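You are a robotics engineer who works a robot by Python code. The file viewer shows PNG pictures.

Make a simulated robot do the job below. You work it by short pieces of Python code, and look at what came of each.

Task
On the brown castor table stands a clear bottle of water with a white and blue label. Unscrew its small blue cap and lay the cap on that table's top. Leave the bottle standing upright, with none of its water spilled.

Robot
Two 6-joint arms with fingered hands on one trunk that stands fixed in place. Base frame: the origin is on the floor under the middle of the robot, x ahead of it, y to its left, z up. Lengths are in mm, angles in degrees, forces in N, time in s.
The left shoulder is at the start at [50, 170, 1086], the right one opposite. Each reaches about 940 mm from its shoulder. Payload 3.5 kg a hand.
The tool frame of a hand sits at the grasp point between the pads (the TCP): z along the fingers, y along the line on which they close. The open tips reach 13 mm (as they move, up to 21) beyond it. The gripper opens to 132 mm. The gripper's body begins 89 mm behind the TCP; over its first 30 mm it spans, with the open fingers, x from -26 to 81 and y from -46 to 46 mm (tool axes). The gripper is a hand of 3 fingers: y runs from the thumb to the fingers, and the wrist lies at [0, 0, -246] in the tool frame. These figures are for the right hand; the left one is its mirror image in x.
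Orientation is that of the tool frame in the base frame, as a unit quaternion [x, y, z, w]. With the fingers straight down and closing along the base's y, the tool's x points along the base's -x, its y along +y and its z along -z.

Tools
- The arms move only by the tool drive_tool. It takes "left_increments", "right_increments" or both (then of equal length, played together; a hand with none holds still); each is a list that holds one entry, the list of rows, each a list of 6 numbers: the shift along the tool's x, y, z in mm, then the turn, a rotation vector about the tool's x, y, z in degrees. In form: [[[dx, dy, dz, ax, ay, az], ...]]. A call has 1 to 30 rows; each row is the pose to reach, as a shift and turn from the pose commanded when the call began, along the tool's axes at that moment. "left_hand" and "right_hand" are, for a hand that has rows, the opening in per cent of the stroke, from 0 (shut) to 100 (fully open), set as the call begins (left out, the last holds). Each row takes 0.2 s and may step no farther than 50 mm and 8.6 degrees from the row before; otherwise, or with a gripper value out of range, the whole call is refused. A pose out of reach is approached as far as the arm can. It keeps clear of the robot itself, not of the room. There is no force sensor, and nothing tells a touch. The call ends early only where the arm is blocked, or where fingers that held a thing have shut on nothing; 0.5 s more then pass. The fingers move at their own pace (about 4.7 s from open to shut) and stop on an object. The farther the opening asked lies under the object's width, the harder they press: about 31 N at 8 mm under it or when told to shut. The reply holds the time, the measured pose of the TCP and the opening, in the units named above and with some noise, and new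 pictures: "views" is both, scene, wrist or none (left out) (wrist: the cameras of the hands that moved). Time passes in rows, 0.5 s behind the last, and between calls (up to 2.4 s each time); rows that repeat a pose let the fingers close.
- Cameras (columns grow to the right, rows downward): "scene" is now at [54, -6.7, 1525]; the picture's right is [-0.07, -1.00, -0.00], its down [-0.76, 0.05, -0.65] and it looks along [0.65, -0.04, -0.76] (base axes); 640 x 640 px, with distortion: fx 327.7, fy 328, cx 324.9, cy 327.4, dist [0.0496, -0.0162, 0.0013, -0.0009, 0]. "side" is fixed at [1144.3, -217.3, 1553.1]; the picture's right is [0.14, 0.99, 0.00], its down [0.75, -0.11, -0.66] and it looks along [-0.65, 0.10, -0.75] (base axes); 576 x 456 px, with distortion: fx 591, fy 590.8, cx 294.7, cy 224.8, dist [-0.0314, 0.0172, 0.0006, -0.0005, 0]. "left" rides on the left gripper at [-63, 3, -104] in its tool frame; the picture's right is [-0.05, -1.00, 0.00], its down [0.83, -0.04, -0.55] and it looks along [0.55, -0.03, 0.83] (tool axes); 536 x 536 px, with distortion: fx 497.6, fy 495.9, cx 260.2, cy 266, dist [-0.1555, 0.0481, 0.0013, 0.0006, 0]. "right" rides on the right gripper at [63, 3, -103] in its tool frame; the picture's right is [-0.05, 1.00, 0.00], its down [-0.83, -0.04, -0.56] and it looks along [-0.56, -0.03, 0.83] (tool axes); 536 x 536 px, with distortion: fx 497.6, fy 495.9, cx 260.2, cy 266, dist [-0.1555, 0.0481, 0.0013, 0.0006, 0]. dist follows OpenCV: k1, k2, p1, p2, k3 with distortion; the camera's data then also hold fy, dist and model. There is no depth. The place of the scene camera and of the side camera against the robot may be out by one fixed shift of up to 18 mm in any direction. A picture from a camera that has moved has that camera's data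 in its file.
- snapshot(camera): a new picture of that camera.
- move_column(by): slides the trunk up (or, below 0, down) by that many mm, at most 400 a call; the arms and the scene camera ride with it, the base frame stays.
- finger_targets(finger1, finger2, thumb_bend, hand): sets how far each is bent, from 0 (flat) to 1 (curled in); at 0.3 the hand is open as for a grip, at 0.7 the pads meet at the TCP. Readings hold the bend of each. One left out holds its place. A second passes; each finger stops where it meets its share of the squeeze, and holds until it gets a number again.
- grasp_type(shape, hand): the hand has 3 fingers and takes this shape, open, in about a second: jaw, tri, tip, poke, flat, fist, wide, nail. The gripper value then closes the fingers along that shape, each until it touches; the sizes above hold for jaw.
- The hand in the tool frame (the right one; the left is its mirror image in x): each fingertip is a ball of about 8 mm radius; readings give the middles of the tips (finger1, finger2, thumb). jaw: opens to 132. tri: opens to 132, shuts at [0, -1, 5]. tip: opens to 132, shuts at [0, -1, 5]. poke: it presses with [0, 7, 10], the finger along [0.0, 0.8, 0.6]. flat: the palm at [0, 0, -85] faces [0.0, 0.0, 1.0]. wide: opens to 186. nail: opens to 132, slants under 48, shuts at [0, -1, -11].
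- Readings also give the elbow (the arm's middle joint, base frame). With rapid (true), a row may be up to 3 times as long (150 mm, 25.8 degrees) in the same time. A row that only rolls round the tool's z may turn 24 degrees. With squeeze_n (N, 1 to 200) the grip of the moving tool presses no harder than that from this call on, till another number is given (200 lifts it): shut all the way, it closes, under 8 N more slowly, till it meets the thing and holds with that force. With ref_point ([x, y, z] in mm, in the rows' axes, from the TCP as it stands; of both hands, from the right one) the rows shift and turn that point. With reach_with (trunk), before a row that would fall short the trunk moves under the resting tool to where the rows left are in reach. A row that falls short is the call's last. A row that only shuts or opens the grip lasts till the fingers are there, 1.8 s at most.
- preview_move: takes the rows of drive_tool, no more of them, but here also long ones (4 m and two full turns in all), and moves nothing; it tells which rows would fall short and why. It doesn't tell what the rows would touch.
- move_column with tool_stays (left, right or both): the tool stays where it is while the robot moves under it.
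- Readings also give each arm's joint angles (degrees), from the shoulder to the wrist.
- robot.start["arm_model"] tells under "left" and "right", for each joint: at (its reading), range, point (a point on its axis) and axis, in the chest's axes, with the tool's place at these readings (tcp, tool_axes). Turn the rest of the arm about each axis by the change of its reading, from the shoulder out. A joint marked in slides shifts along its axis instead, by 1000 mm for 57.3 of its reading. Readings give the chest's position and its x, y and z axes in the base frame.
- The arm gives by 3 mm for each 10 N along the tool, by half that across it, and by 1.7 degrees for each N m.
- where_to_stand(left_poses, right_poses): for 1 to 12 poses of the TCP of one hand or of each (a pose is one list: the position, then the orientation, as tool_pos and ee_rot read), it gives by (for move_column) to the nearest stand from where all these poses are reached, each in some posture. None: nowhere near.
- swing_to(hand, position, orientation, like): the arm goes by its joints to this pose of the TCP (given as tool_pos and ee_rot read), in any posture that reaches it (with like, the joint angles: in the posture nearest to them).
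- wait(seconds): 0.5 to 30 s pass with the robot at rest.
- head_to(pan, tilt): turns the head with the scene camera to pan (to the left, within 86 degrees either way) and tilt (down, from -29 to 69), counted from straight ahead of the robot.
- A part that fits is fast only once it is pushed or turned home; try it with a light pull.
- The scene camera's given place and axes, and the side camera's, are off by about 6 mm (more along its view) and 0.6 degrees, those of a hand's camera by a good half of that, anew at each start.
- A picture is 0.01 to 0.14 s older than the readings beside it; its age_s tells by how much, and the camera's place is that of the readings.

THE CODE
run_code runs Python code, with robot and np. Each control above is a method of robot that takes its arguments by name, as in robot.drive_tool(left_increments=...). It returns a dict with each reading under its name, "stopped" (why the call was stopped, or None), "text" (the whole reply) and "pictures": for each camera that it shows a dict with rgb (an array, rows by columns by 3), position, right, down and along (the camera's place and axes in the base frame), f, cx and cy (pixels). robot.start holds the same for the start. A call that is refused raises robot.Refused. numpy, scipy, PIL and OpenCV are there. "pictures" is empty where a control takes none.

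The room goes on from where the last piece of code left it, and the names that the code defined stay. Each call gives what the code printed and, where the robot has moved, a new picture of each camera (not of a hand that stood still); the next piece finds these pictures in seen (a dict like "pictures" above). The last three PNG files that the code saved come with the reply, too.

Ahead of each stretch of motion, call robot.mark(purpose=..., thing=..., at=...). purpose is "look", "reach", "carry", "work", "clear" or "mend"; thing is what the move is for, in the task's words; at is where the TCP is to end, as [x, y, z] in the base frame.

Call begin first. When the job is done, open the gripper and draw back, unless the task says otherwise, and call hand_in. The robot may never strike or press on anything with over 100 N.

Request:
begin()

```text
The code runs in /workdir/runs/start0.
time_s: 0.0
left_tool_pos: [597.5, 138.5, 1073.5]
left_ee_rot: [0.001, 1.0, 0.0, -0.001]
left_opening: 131.8
left_shape: jaw
left_bend: [0.3, 0.3, 0.3]
left_fingertips: [[-12.0, 73.3, 5.3], [11.2, 73.5, 4.9], [0.5, -74.8, 4.1]]
left_joint angles: [-3.2, 113.2, 0.0, 10.0, 0.0, -113.2, 93.2]
left_elbow: [504.4, 144.1, 1283.3]
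right_tool_pos: [548.1, -392.0, 1089.3]
right_ee_rot: [0.001, 1.0, 0.0, -0.001]
right_opening: 132.0
right_shape: jaw
right_bend: [0.3, 0.3, 0.3]
right_fingertips: [[11.3, 74.1, 4.4], [-11.7, 73.3, 4.2], [0.4, -75.2, 3.6]]
right_joint angles: [24.1, 114.7, 0.0, 10.3, 0.0, -114.7, -114.1]
right_elbow: [462.8, -354.9, 1293.5]
trunk travel left (down, up): [-571.0, 139.0]
chest position: [1.5, -0.3, 1085.3]
chest axes: [[1.0, -0.0002, -0.001], [0.0002, 1.0, 0.0003], [0.001, -0.0003, 1.0]]
head pan, tilt: [-3.9, 49.6]
at 0 s; pictures: scene, right, left, side
```

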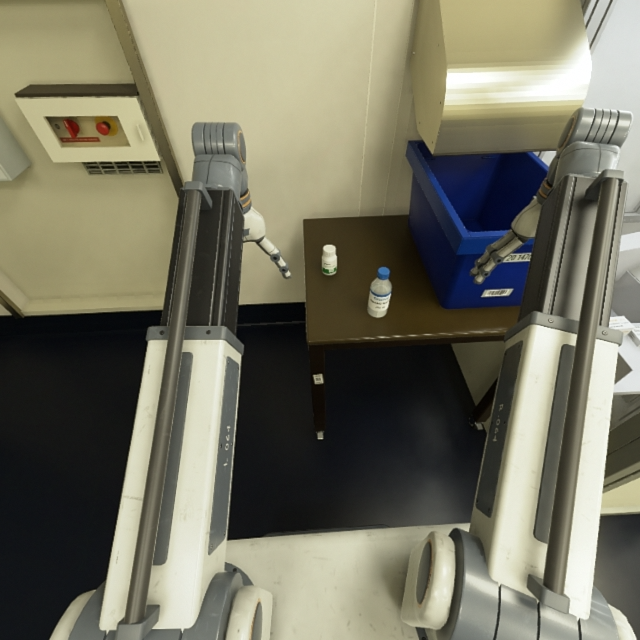

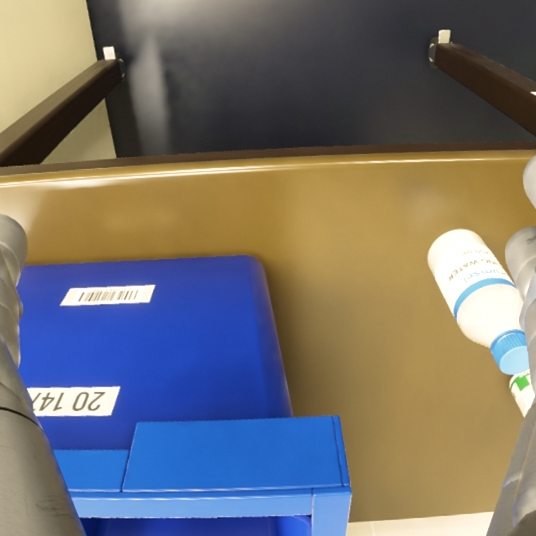

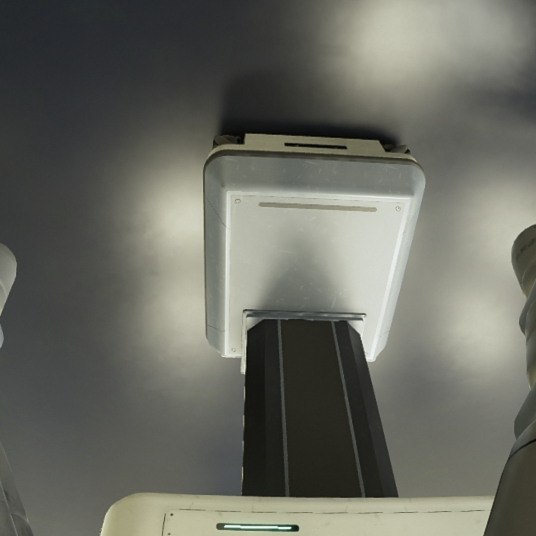

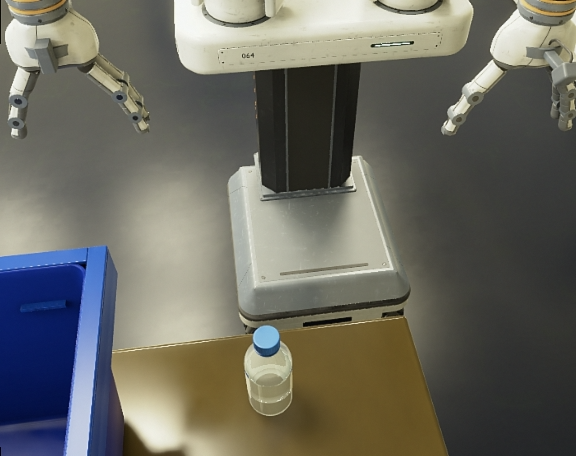

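```python
import cv2, json
from PIL import Image
S=robot.start
print(S.keys())
print(json.dumps(S['arm_model'],default=str))
for k,p in S['pictures'].items():
    print(k,{a:(b if a!='rgb' else b.shape) for a,b in p.items()})
def crop(p,box,sc,name):
    im=Image.fromarray(p['rgb']).crop(box); im=im.resize((im.width*sc,im.height*sc),Image.BICUBIC); im.save(name)
P=S['pictures']
crop(P['scene'],(290,200,450,360),6,'a.png')
crop(P['side'],(210,300,340,430),7,'b.png')
crop(P['right'],(376,210,536,430),5,'c.png')
```

```text
dict_keys(['stopped', 'text', 'time_s', 'left_tool_pos', 'left_ee_rot', 'left_opening', 'left_shape', 'left_bend', 'left_fingertips', 'left_joint angles', 'left_elbow', 'right_tool_pos', 'right_ee_rot', 'right_opening', 'right_shape', 'right_bend', 'right_fingertips', 'right_joint angles', 'right_elbow', 'trunk travel left (down, up)', 'chest position', 'chest axes', 'head pan, tilt', 'pictures', 'arm_model'])
{"left": {"at": [-3.25, 113.24, 0.0, 10.03, 0.0, -113.23, 93.24], "range": [[-107.0, 107.0], [38.0, 138.0], [0.0, 0.0], [0.0, 16.0], [-164.0, 164.0], [-115.0, 115.0], [-172.0, 172.0]], "point": [[49.1, 170.3, -129.3], [48.9, 170.3, 0.7], [324.0, 154.8, 119.4], [503.0, 144.6, 196.5], [503.0, 144.6, 196.5], [594.7, 139.4, 236.1], [594.7, 139.4, 171.1]], "axis": [[-0.001, 0.0003, 1.0], [-0.0567, -0.9984, 0.0003], [0.0, 0.0, 0.0], [0.917, -0.0519, 0.3955], [-0.917, 0.0519, -0.3955], [-0.0566, -0.9984, 0.0002], [-0.0011, 0.0003, 1.0]], "slides": [false, false, false, true, false, false, false], "tcp": [594.9, 139.4, -10.3], "tool_axes": [[-1.0, 0.0002, -0.0011], [0.0002, 1.0, -0.0003], [0.0011, -0.0003, -1.0]]}, "right": {"at": [24.14, 114.7, 0.0, 10.28, 0.0, -114.7, -114.13], "range": [[-107.0, 107.0], [38.0, 138.0], [0.0, 0.0], [0.0, 16.0], [-164.0,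 164.0], [-115.0, 115.0], [-172.0, 172.0]], "point": [[49.1, -169.7, -129.1], [48.9, -169.7, 0.9], [297.5, -281.1, 126.5], [462.8, -355.2, 210.0], [462.8, -355.2, 210.0], [545.7, -392.3, 251.9], [545.7, -392.4, 186.9]], "axis": [[0.001, -0.0003, -1.0], [-0.409, -0.9125, -0.0001], [0.0, 0.0, 0.0], [0.8287, -0.3715, 0.4188], [0.8287, -0.3715, 0.4188], [-0.409, -0.9125, -0.0001], [0.001, -0.0003, -1.0]], "slides": [false, false, false, true, false, false, false], "tcp": [545.9, -392.4, 5.5], "tool_axes": [[-1.0, 0.0002, -0.001], [0.0002, 1.0, -0.0003], [0.001, -0.0003, -1.0]]}}
scene {'position': array([  54. ,   -6.7, 1525. ]), 'right': array([-6.730e-02, -9.977e-01, -2.000e-04]), 'down': array([-0.7605,  0.0515, -0.6472]), 'along': array([ 0.6458, -0.0434, -0.7623]), 'f': 327.7, 'cx': 324.9, 'cy': 327.4, 'fy': 328.0, 'dist': array([ 0.0496, -0.0162,  0.0013, -0.0009,  0.    ]), 'model': 'radial', 'age_s': 0.123, 'rgb': (640, 640, 3)}
right {'position': array([ 486.4, -389.8, 1191.8]), 'right': array([5.200e-02, 9.986e-01, 5.000e-04]), 'down': array([ 0.8306, -0.0436,  0.5552]), 'along': array([ 0.5544, -0.0284, -0.8318]), 'f': 497.6, 'cx': 260.2, 'cy': 266.0, 'fy': 495.9, 'dist': array([-0.1555,  0.0481,  0.0013,  0.0006,  0.    ]), 'model': 'radial', 'age_s': 0.124, 'rgb': (536, 536, 3)}
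left {'position': array([ 658.9,  142. , 1176.7]), 'right': array([ 0.0531, -0.9986, -0.0016]), 'down': array([-0.8293, -0.045 ,  0.5569]), 'along': array([-0.5562, -0.0282, -0.8306]), 'f': 497.6, 'cx': 260.2, 'cy': 266.0, 'fy': 495.9, 'dist': array([-0.1555,  0.0481,  0.0013,  0.0006,  0.    ]), 'model': 'radial', 'age_s': 0.106, 'rgb': (536, 536, 3)}
side {'position': array([1144.3, -217.3, 1553.1]), 'right': array([0.1447, 0.9895, 0.    ]), 'down': array([ 0.7451, -0.1089, -0.658 ]), 'along': array([-0.6511,  0.0952, -0.753 ]), 'f': 591.0, 'cx': 294.7, 'cy': 224.8, 'fy': 590.8, 'dist': array([-0.0314,  0.0172,  0.0006, -0.0005,  0.    ]), 'model': 'radial', 'age_s': 0.109, 'rgb': (456, 576, 3)}
at 0 s; pictures: a.png, b.png, c.png
```

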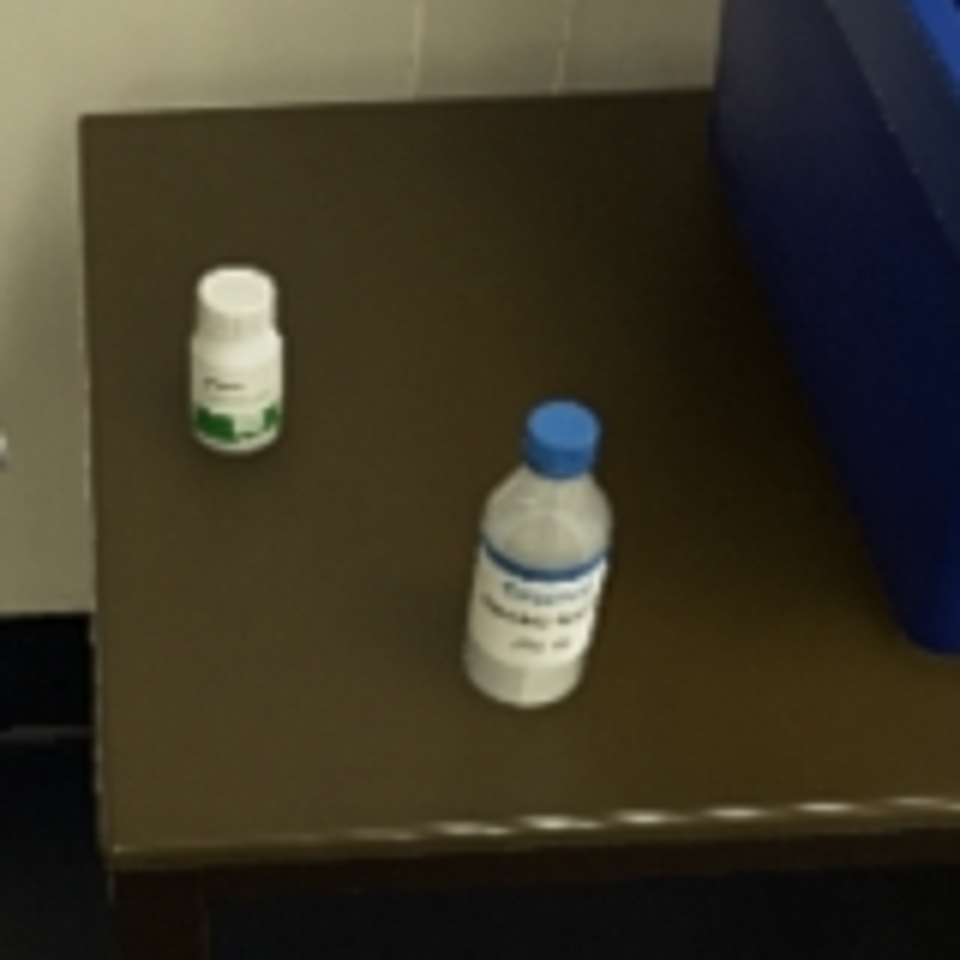

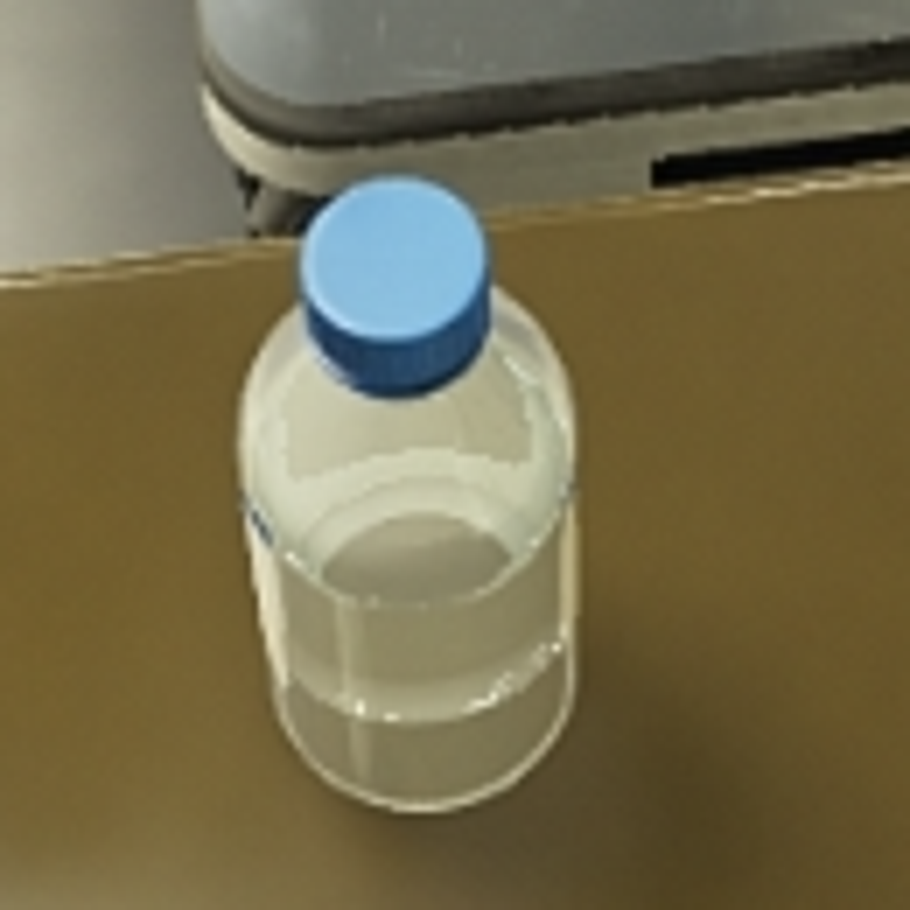

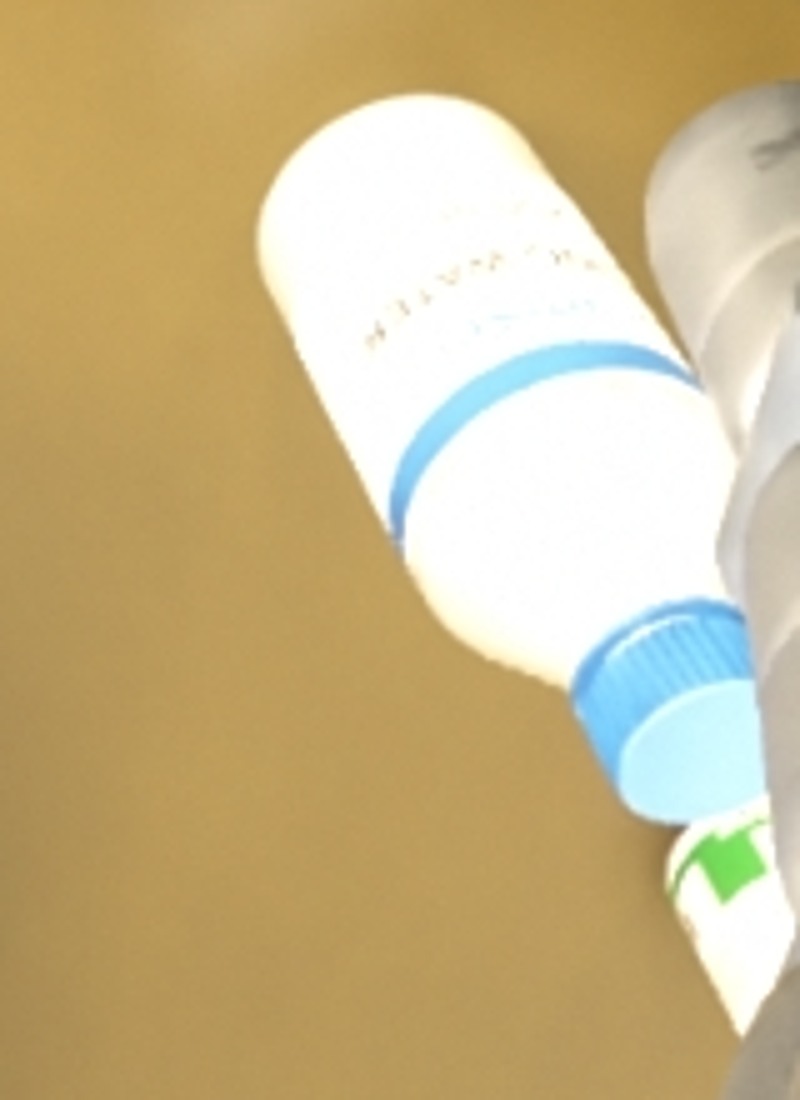

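```python
from scipy.spatial.transform import Rotation as Rot
from scipy.optimize import least_squares
def Kof(p): return np.array([[p['f'],0,p['cx']],[0,p['fy'],p['cy']],[0,0,1.]])
def Rof(p): return np.array([p['right'],p['down'],p['along']])
def ray(p,uv):
    x=cv2.undistortPointsIter(np.array([[uv]],float),Kof(p),np.array(p['dist']),None,None,(3,50,1e-9))[0,0]
    d=Rof(p).T@np.array([x[0],x[1],1]); return np.array(p['position'],float),d/np.linalg.norm(d)
def proj(p,X):
    X=np.atleast_2d(np.array(X,float)); c=(X-p['position'])@Rof(p).T
    return cv2.projectPoints(c,np.zeros(3),np.zeros(3),Kof(p),np.array(p['dist']))[0][:,0]
def tri(obs):
    A=np.zeros((3,3));b=np.zeros(3);rs=[ray(p,uv) for p,uv in obs]
    for o,d in rs:
        M=np.eye(3)-np.outer(d,d);A+=M;b+=M@o
    X=np.linalg.solve(A,b)
    return X.round(1),[round(float(np.linalg.norm(np.cross(X-o,d))),1) for o,d in rs]
def onz(p,uv,z):
    o,d=ray(p,uv); return (o+d*(z-o[2])/d[2]).round(1)
def cz(box,sc,uv): return (box[0]+(uv[0]+.5)/sc-.5, box[1]+(uv[1]+.5)/sc-.5)
cs=cz((290,200),6,(563,427)); cd=cz((210,300),7,(394,258)); cr=cz((376,210),5,(704,751))
print('cap',tri([(P['scene'],cs),(P['side'],cd)]),tri([(P['right'],cr),(P['side'],cd)]),tri([(P['right'],cr),(P['scene'],cs)]),tri([(P['right'],cr),(P['scene'],cs),(P['side'],cd)]))
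# table corner near-left
print('corner',tri([(P['scene'],cz((290,200),6,(108,852))),(P['side'],(405,316))]))
for side in ['left','right']:
    R=Rot.from_quat(S[side+'_ee_rot']).as_matrix()
    T=np.array(S[side+'_fingertips'])@R.T+S[side+'_tool_pos']
    print(side,T,proj(P['side'],T),proj(P['scene'],T))
crop(P['scene'],(0,0,640,640),2,'a.png')
crop(P['side'],(0,0,576,456),2,'b.png')
crop(P['right'],(0,0,536,536),2,'c.png')
```

```text
cap (array([ 767.4, -209.4,  919. ]), [11.5, 11.5]) (array([ 769.9, -198.8,  917.6]), [0.6, 0.6]) (array([ 746.6, -214.6,  937.9]), [1.6, 1.6]) (array([ 766. , -207.1,  921.2]), [4.5, 13.3, 10.1])
corner (array([664.1,  17.3, 748.7]), [13.1, 13.1])
left [[ 609.63595173  211.77586405 1068.17586405]
 [ 586.43724453  212.02226276 1068.62226276]
 [ 596.84220232   63.7011578  1069.4011578 ]] [[564.77294705 126.86444215]
 [557.22825275 115.30716962]
 [451.36771689 130.10942899]] [[203.99617297 272.6647242 ]
 [201.92045087 279.84765179]
 [274.45353995 273.31907128]]
right [[ 536.93944492 -317.87753944 1084.92246056]
 [ 559.93815292 -318.72353815 1085.07646185]
 [ 547.54240192 -467.1990424  1085.7009576 ]] [[145.10561351 118.30216574]
 [143.97082897 129.99820922]
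 [ 21.24507015 134.87512432]] [[463.83290675 278.20988504]
 [460.43786278 270.66191668]
 [535.64322921 270.77636891]]
at 0 s; pictures: a.png, b.png, c.png
```

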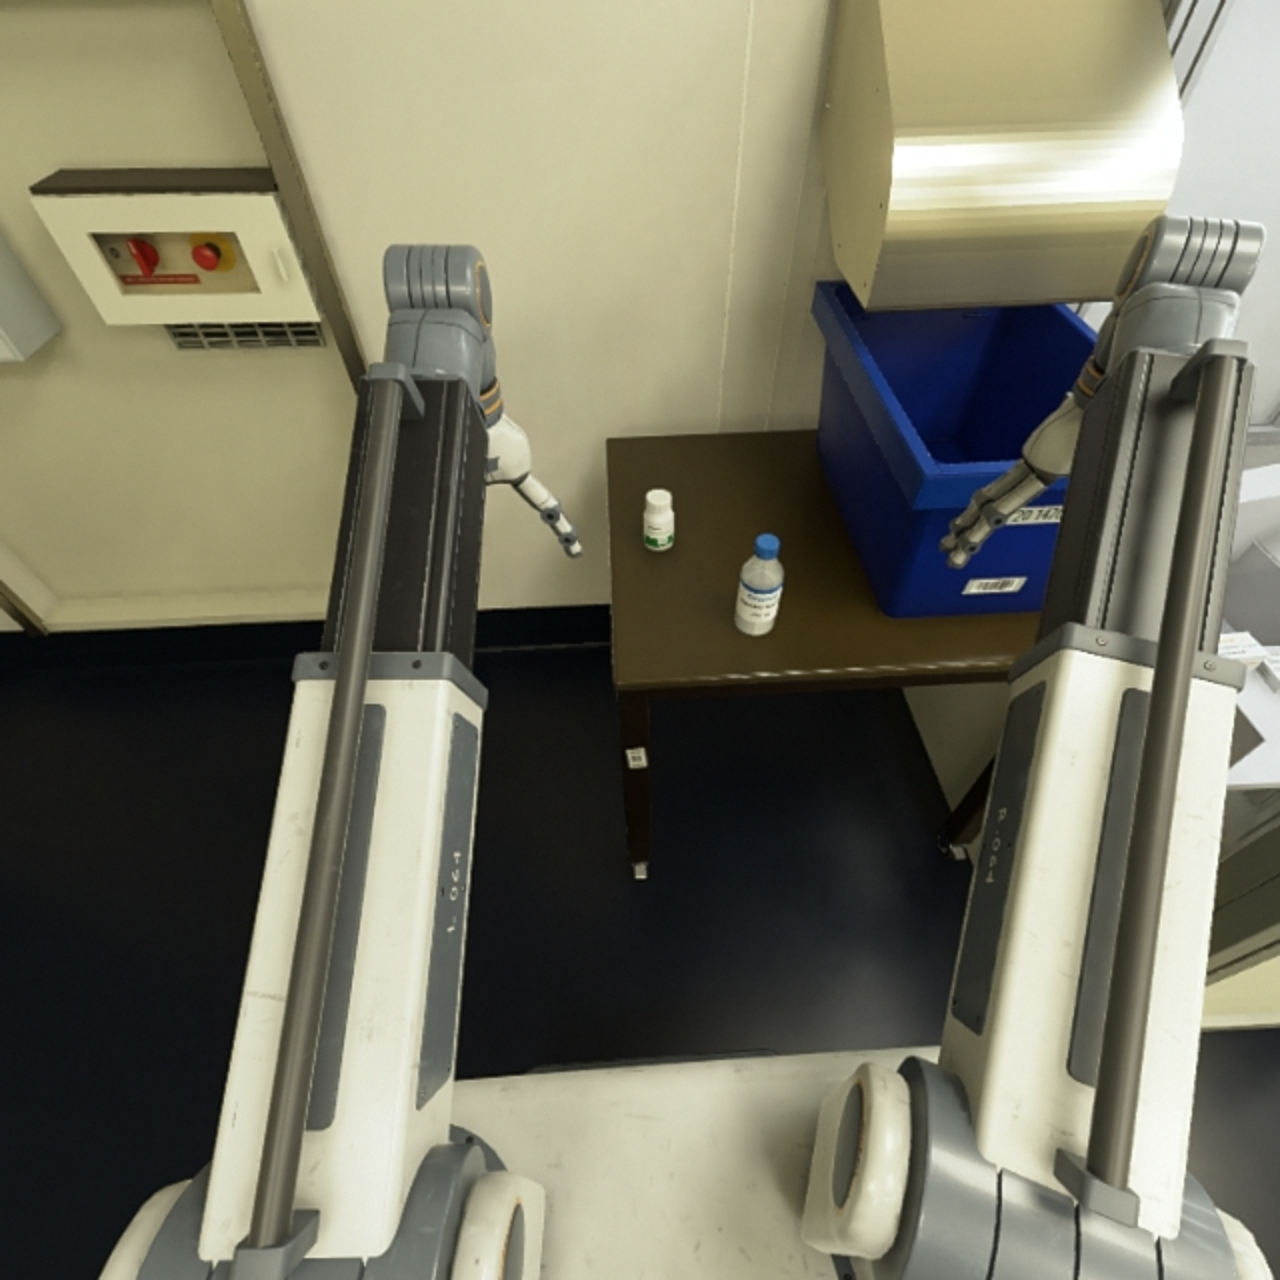

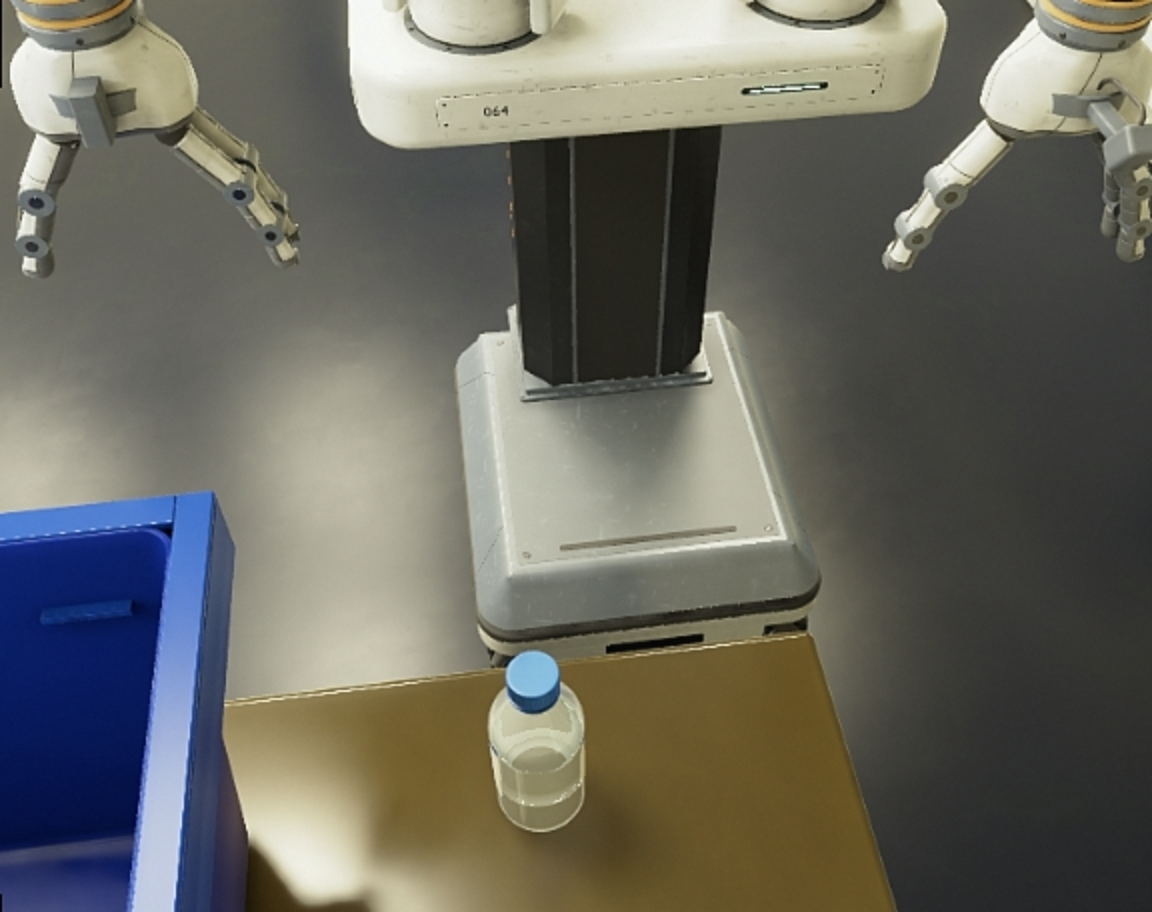

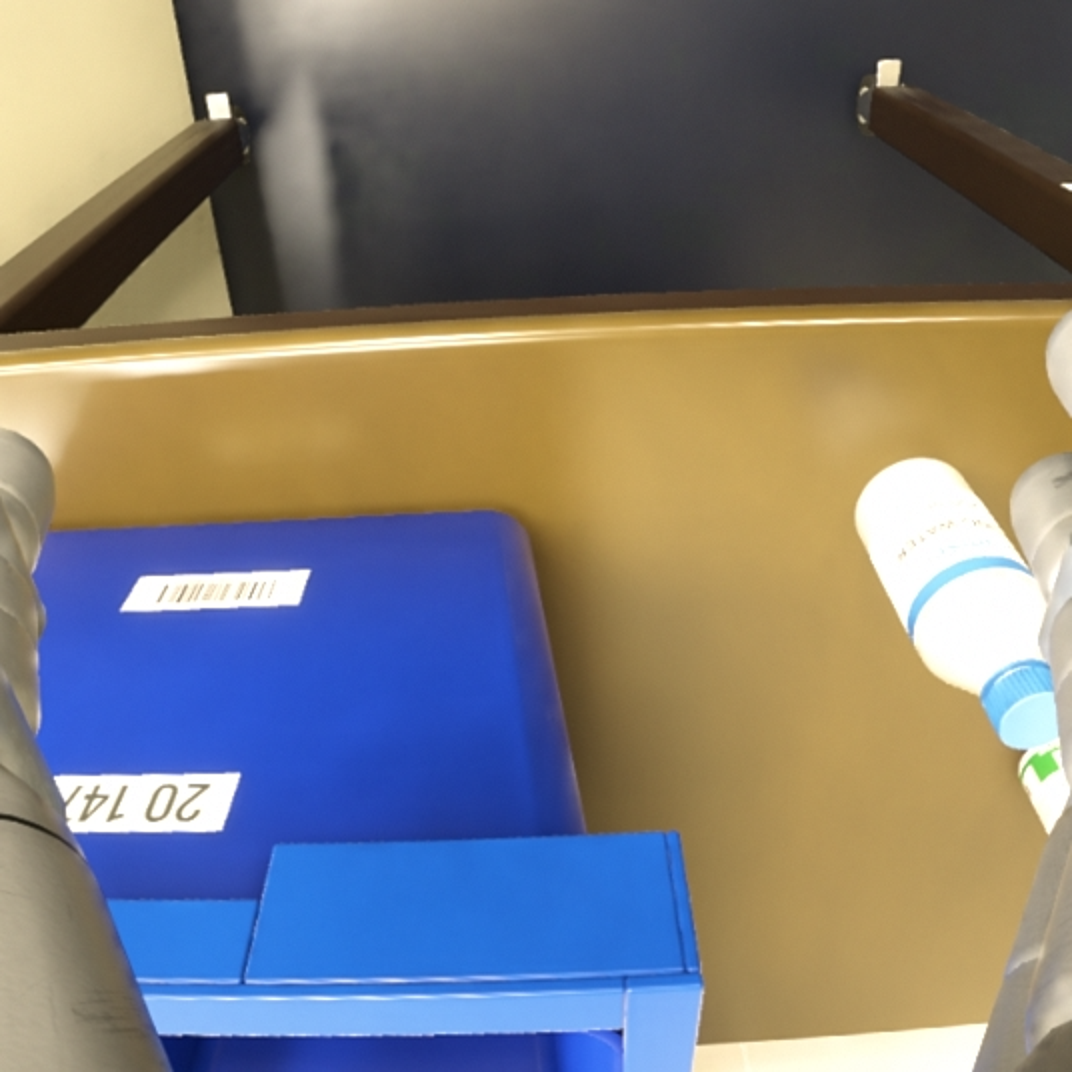

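```python
from PIL import ImageDraw
def mosaic(items,name,half=20,sc=8,cols=4):
    n=len(items);W=2*half*sc
    M=Image.new('RGB',(W*cols,W*((n+cols-1)//cols)))
    for i,(p,(u,v)) in enumerate(items):
        u0=int(round(u))-half;v0=int(round(v))-half
        im=Image.fromarray(p['rgb']).crop((u0,v0,u0+2*half,v0+2*half)).resize((W,W),Image.BICUBIC)
        d=ImageDraw.Draw(im);x=(u-u0+.5)*sc-.5;y=(v-v0+.5)*sc-.5
        d.line((x-8,y,x+8,y),fill='red');d.line((x,y-8,x,y+8),fill='red');d.text((2,2),f'{i} {u:.1f},{v:.1f}',fill='red')
        M.paste(im,(W*(i%cols),W*(i//cols)))
    M.save(name)
sc_,sd_,rt_=P['scene'],P['side'],P['right']
mosaic([(sd_,(448,129)),(sd_,(19,131)),(sd_,(142.5,127)),(sd_,(560,122)),(sc_,(286,274)),(sc_,(478,278.5)),(sc_,(460,238)),(sd_,(106,245)),(rt_,(350,489)),(sc_,(307.5,342)),(sd_,(405,316)),(sc_,(304,219))],'a.png')
```

```text
at 0 s; pictures: a.png
```

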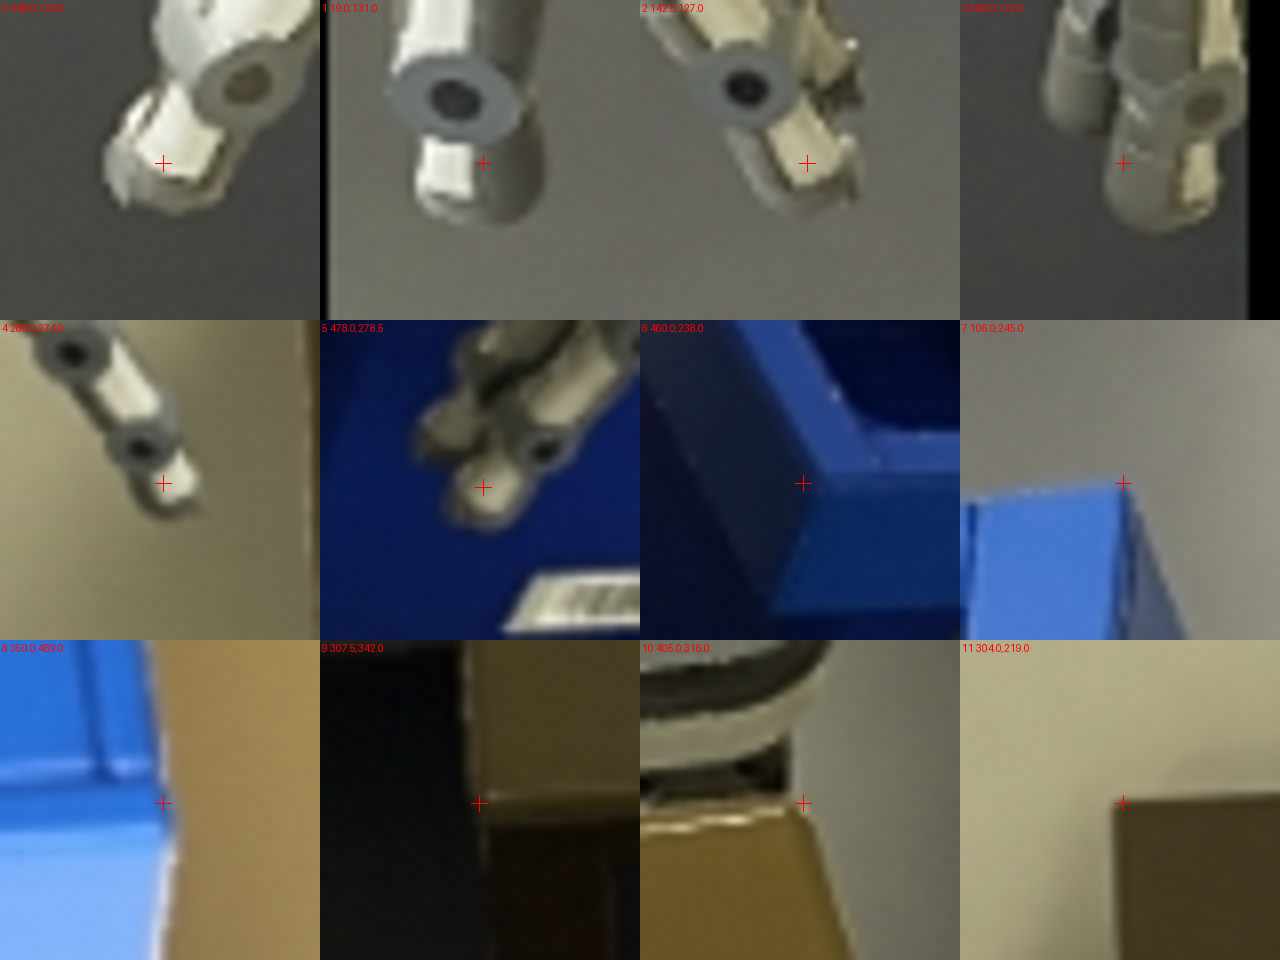

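```python
def tips(S,side):
    R=Rot.from_quat(S[side+'_ee_rot']).as_matrix()
    return np.array(S[side+'_fingertips'])@R.T+S[side+'_tool_pos']
def adj(p,x):
    # x: shift in camera axes (3), rot in camera axes deg(3)
    q=dict(p);R=Rof(p)
    q['position']=np.array(p['position'])+R.T@x[:3]
    R2=Rot.from_rotvec(np.radians(x[3:6])).as_matrix()@R
    q['right'],q['down'],q['along']=R2
    return q
TL,TR=tips(S,'left'),tips(S,'right')
print(proj(rt_,TR),proj(P['left'],TL))
known=[('side',sd_,TL[2],(448.3,127.5)),('side',sd_,TR[2],(18.7,130.5)),('side',sd_,TR[1],(141.5,126.3)),('side',sd_,TL[0],(565,123)),('side',sd_,TL[1],(556.5,111.5)),
('scene',sc_,TL[2],(286.5,274.5)),('scene',sc_,TR[0],(478,279)),('scene',sc_,TR[1],(474,271.7))]
free={'cap':[('scene',sc_,cs),('side',sd_,cd),('right',rt_,cr)],
'corner':[('scene',sc_,(307,342.5)),('side',sd_,(405,315.7))],
'bin':[('scene',sc_,(462.5,237.5)),('side',sd_,(106,245)),('right',rt_,(351,491.5))]}
cams=['scene','side','right','left']
def bundle(known,free):
    names=list(free)
    def res(x):
        C={c:x[6*i:6*i+6] for i,c in enumerate(cams)};r=[]
        for c in cams:
            s=(12,.5) if c in('scene','side') else (2.5,.3)
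            r+=list(C[c][:3]/s[0])+list(C[c][3:]/s[1])
        for c,p,X,uv in known: r+=list((proj(adj(p,C[c]),X)[0]-uv)/1.)
        for j,n in enumerate(names):
            for c,p,uv in free[n]: r+=list((proj(adj(p,C[c]),x[24+3*j:27+3*j])[0]-uv)/.8)
        return np.array(r)
    x0=np.r_[np.zeros(24),np.concatenate([tri([(p,uv) for c,p,uv in free[n]])[0] for n in names])]
    o=least_squares(res,x0);x=o.x
    sg=np.sqrt(np.diag(np.linalg.inv(o.jac.T@o.jac)))
    C={c:x[6*i:6*i+6] for i,c in enumerate(cams)}
    for c in cams: print(c,C[c].round(2))
    for j,n in enumerate(names): print(n,x[24+3*j:27+3*j].round(1),sg[24+3*j:27+3*j].round(1))
    print('res',o.fun[24:].round(1))
    return C,{n:x[24+3*j:27+3*j] for j,n in enumerate(names)}
C,X=bundle(known,free)
A={c:adj(P[c],C[c]) for c in cams}
zt=X['corner'][2]
for n,uv in [('far-left corner',(303,219)),('pill base',cz((290,200),6,(238,420))),('bottle base',cz((290,200),6,(524,660))),('bin base',(443,308)),('bin far base',(409,224)),('edge r',(500,335))]:
    print(n,onz(A['scene'],uv,zt))
print('bin far top',onz(A['scene'],(408,141),X['bin'][2]))
print('bottle base side',onz(A['side'],cz((210,300),7,(424,675)),zt))
```

```text
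[[563.23395609 183.12740586]
 [538.23709707 261.51153506]
 [-21.56899038 248.2511179 ]] [[-31.86337987 174.53247669]
 [-12.18189243 254.23636439]
 [542.63438001 248.36343908]]
scene [-2.016e+01 -2.900e+00  3.750e+00  2.000e-02  4.100e-01  6.000e-02]
side [7.53 2.52 2.13 0.14 0.33 0.09]
right [-1.8   0.57 -2.23  0.03 -0.24 -0.07]
left [ 0.  0.  0. -0.  0.  0.]
cap [ 774.3 -195.8  915.8] [1.5 1.3 2.1]
corner [666.1  33.2 742.5] [2.5 1.7 3.8]
bin [ 719.  -356.7 1055.1] [1.6 1.1 1.6]
res [ 1.4 -1.  -0.3  0.4 -0.4 -0.2 -1.   0.3  0.   0.2 -0.3 -0.2 -0.1  0.2
  0.2 -0.1  0.4  0.1 -0.7  0.6  0.6 -0.1  0.   0.   0.  -0.  -0.4 -0.1
  0.8 -0.3 -0.5  0.1]
far-left corner [1341.2   32.1  742.5]
pill base [998.8 -57.3 742.5]
bottle base [ 787.1 -198.7  742.5]
bin base [ 779.7 -414.3  742.5]
bin far base [1270.1 -414.3  742.5]
edge r [ 657.5 -550.8  742.5]
bin far top [1296.  -354.5 1055.1]
bottle base side [ 770.8 -195.5  742.5]
at 0 s; pictures: none, as the robot has not moved
```

```python
def circ(c,r,n=60):
    t=np.linspace(0,2*np.pi,n);return np.c_[c[0]+r*np.cos(t),c[1]+r*np.sin(t),np.full(n,c[2])]
def overlay(p,box,sc,curves,name):
    im=Image.fromarray(p['rgb']).crop(box); im=im.resize((im.width*sc,im.height*sc),Image.BICUBIC);d=ImageDraw.Draw(im)
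    for cu in curves:
        uv=(proj(p,cu)-box[:2]+.5)*sc-.5
        for u,v in uv: d.ellipse((u-1,v-1,u+1,v+1),fill='red')
    im.save(name)
bx,by=774.3,-195.8
cv=[circ((bx,by,915.8),16.3),circ((bx,by,898),16.3),circ((bx,by,750),31.5),circ((bx,by,850),31.5)]
overlay(A['scene'],(340,250,420,330),11,cv,'a.png')
overlay(A['side'],(210,300,340,430),7,cv,'b.png')
overlay(A['right'],(376,210,536,430),5,cv,'c.png')
# thing on the wall
for uv in [(433,155),(556,150),(413,120),(445,70),(592,62)]:
    o,d=ray(A['scene'],uv);print(uv,[(o+d*(x-o[0])/d[0]).round() for x in (800,1000,1200,1350)])
```

```text
(433, 155) [array([ 800., -268., 1213.]), array([1000., -344., 1129.]), array([1200., -420., 1045.]), array([1350., -477.,  982.])]
(556, 150) [array([ 800., -539., 1212.]), array([1000., -688., 1127.]), array([1200., -837., 1043.]), array([1350., -949.,  980.])]
(413, 120) [array([ 800., -210., 1282.]), array([1000., -270., 1216.]), array([1200., -330., 1151.]), array([1350., -375., 1101.])]
(445, 70) [array([ 800., -252., 1360.]), array([1000., -324., 1315.]), array([1200., -395., 1271.]), array([1350., -449., 1237.])]
(592, 62) [array([ 800., -523., 1364.]), array([1000., -667., 1320.]), array([1200., -812., 1277.]), array([1350., -921., 1245.])]
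at 0 s; pictures: a.png, b.png, c.png
```

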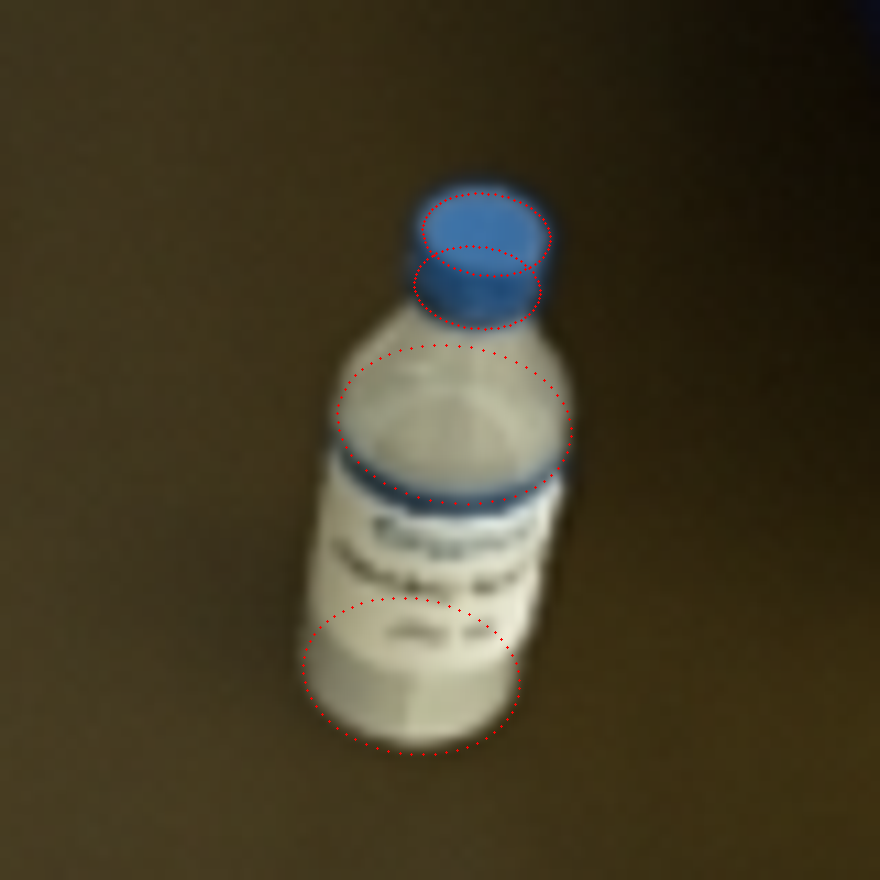

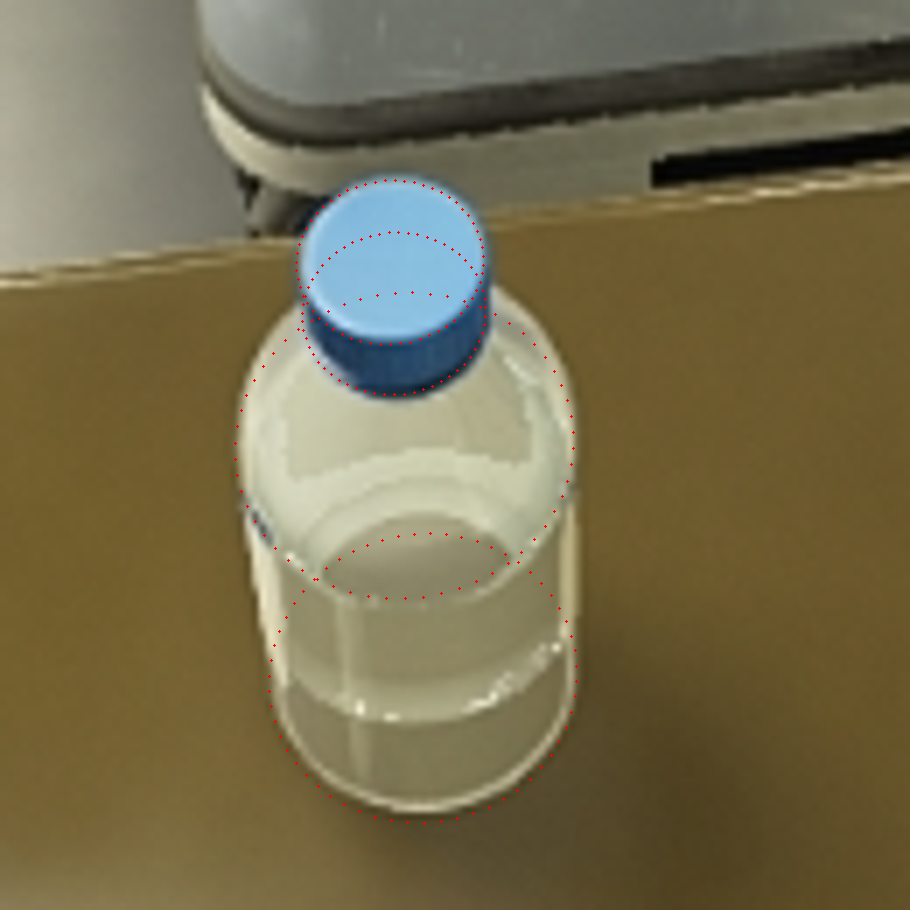

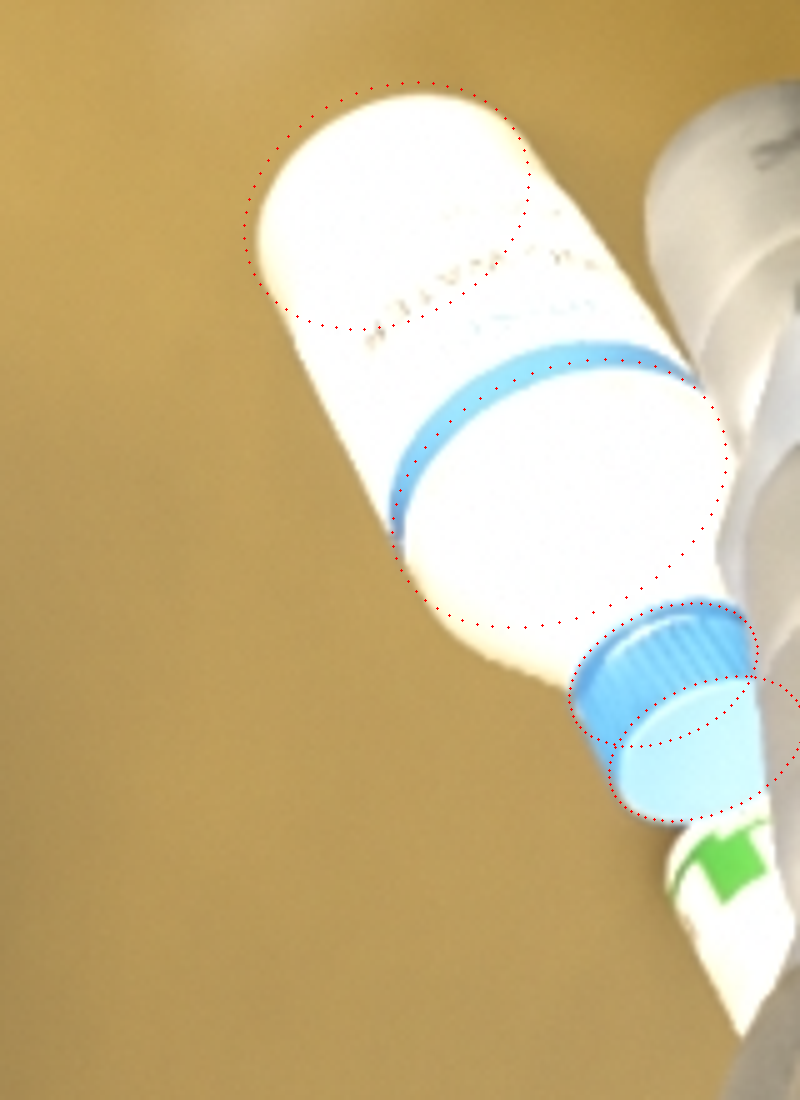

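```python
def onx(p,uv,x):
    o,d=ray(p,uv); return o+d*(x-o[0])/d[0]
RR=Rot.from_quat(S['right_ee_rot']).as_matrix()
for n,uv,x in [('th base',(27,68),557),('th mid',(18.3,101),559),('th dist',(15.5,123),558),('f base',(87,66),569),('f mid',(119,96),571),('f dist',(135,117.5),570)]:
    print(n,((onx(A['side'],uv,x)-S['right_tool_pos'])@RR).round(1))
def Rdown(yaw): # yaw: CCW from start orientation
    return Rot.from_euler('z',yaw,degrees=True)*Rot.from_quat([0,1,0,0])
def Rside(az,pitch=0):
    return Rot.from_euler('z',az,degrees=True)*Rot.from_euler('y',90+pitch,degrees=True)
for x in (774,750,745,740,736):
    print(x,robot.where_to_stand(right_poses=[[x,-195,918,*Rdown(0).as_quat()],[x,-195,950,*Rdown(0).as_quat()]])['text'])
print(robot.where_to_stand(left_poses=[[778,-198,820,*Rside(-30).as_quat()],[738,-196,820,*Rside(-30).as_quat()],[680,-141,830,*Rside(-30).as_quat()]])['text'])
```

```text
th base [ -8.8 -32.9 -88.3]
th mid [-10.9 -55.8 -47.8]
th dist [-10.  -70.  -16.6]
f base [-20.6  34.  -92. ]
f mid [-22.7  59.4 -50.7]
f dist [-21.7  70.7 -17.5]
774 by: None
750 by: None
745 by: None
740 by: None
736 by: None
by: -200.0
at 0 s; pictures: scene, side
```

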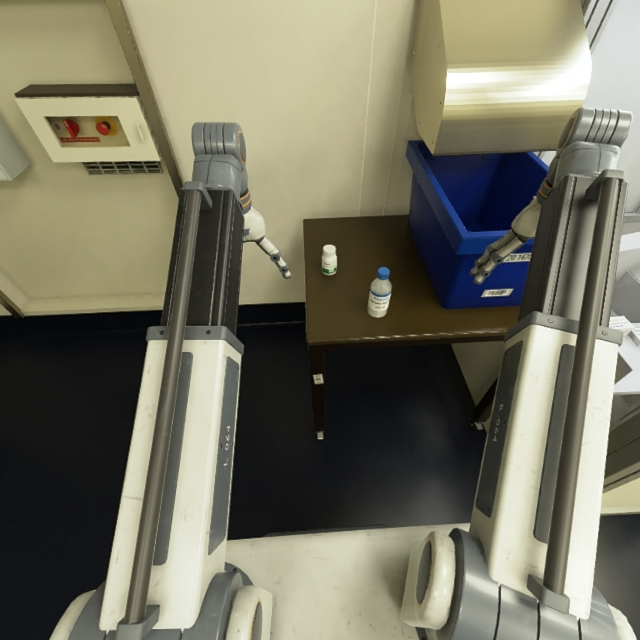

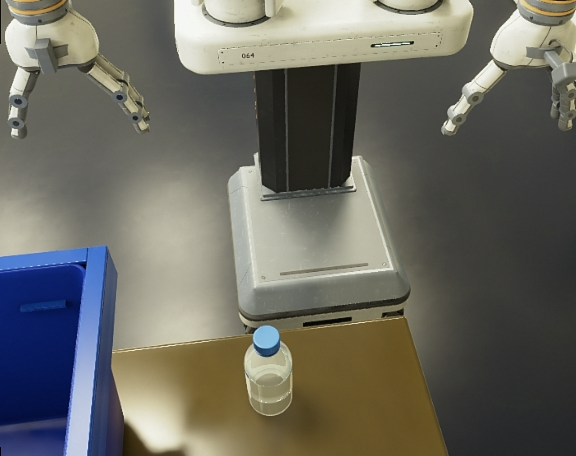

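```python
cmd={s:(np.array(S[s+'_tool_pos'],float),Rot.from_quat(S[s+'_ee_rot'])) for s in('left','right')}
def rows_of(side,poses):
    p0,R0=cmd[side]
    return [[*R0.inv().apply(np.array(p,float)-p0).tolist(),*np.degrees((R0.inv()*R).as_rotvec()).tolist()] for p,R in poses]
def prev(side,poses):
    try: return robot.preview_move(**{side+'_increments':[rows_of(side,poses)]})['text']
    except robot.Refused as e: return 'REF '+str(e)
for x in (774,745,736,725,715,700):
    print(x,prev('right',[([x,-195,950],Rdown(0)),([x,-195,918],Rdown(0))]))
    print(robot.where_to_stand(right_poses=[[x,-195,918,*Rdown(0).as_quat()]])['text'])
for az in (-30,-45,-60):
  for pt in (0,15):
    print(az,pt,prev('left',[(np.array([778,-198,820])-Rside(az,pt).apply([0,0,100]),Rside(az,pt)),([778,-198,820],Rside(az,pt)),([738,-198,820],Rside(az,pt))]))
```

```text
774 right hand would fall short: row 1, 2 (row 1: joint 3 at its end (1 is at the shoulder); short by 58.0 mm and 0.0 degrees; no clear posture reaches the last pose from here; it does with the tool turned by [21.0, -21.0, 0.0] degrees about the base axes; with reach_with the robot looks for a place from which the rows are in reach)
right fingertips at the last pose, as now bent (base frame): [[761.0, -121.0, 915.0], [785.0, -121.0, 915.0], [773.0, -270.0, 916.0]]
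by: None
745 right hand would fall short: row 1 (row 1: joint 3 at its end (1 is at the shoulder); short by 9.0 mm and 0.0 degrees; another posture of the arm reaches the last pose; with reach_with the robot looks for a place from which the rows are in reach)
right fingertips at the last pose, as now bent (base frame): [[732.0, -121.0, 914.0], [756.0, -121.0, 914.0], [744.0, -270.0, 915.0]]
by: None
736 every row is in reach
right fingertips at the last pose, as now bent (base frame): [[723.0, -121.0, 914.0], [747.0, -121.0, 914.0], [735.0, -270.0, 915.0]]
by: None
725 every row is in reach
right fingertips at the last pose, as now bent (base frame): [[712.0, -121.0, 914.0], [736.0, -121.0, 914.0], [724.0, -270.0, 915.0]]
by: None
715 every row is in reach
right fingertips at the last pose, as now bent (base frame): [[702.0, -122.0, 914.0], [726.0, -121.0, 914.0], [714.0, -270.0, 915.0]]
by: None
700 every row is in reach
right fingertips at the last pose, as now bent (base frame): [[687.0, -122.0, 914.0], [711.0, -121.0, 914.0], [699.0, -270.0, 915.0]]
by: 0.0
-30 0 left hand would fall short: row 1, 2, 3 (row 1: the arm can't take that pose from this posture; short by 81.0 mm and 19.0 degrees; another posture of the arm reaches the last pose; with reach_with the robot looks for a place from which the rows are in reach)
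left fingertips at the last pose, as now bent (base frame): [[779.0, -136.0, 834.0], [779.0, -136.0, 810.0], [704.0, -264.0, 821.0]]
-30 15 left hand would fall short: row 1 (row 1: the arm can't take that pose from this posture; short by 15.0 mm and 3.0 degrees; another posture of the arm reaches the last pose; with reach_with the robot looks for a place from which the rows are in reach)
left fingertips at the last pose, as now bent (base frame): [[781.0, -137.0, 832.0], [776.0, -134.0, 809.0], [704.0, -264.0, 820.0]]
-45 0 every row is in reach
left fingertips at the last pose, as now bent (base frame): [[793.0, -148.0, 834.0], [793.0, -148.0, 810.0], [688.0, -253.0, 821.0]]
-45 15 every row is in reach
left fingertips at the last pose, as now bent (base frame): [[795.0, -150.0, 832.0], [791.0, -146.0, 809.0], [687.0, -253.0, 820.0]]
-60 0 every row is in reach
left fingertips at the last pose, as now bent (base frame): [[804.0, -164.0, 834.0], [804.0, -164.0, 810.0], [675.0, -238.0, 821.0]]
-60 15 every row is in reach
left fingertips at the last pose, as now bent (base frame): [[806.0, -167.0, 832.0], [803.0, -162.0, 809.0], [675.0, -238.0, 820.0]]
at 0 s; pictures: scene, side
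```

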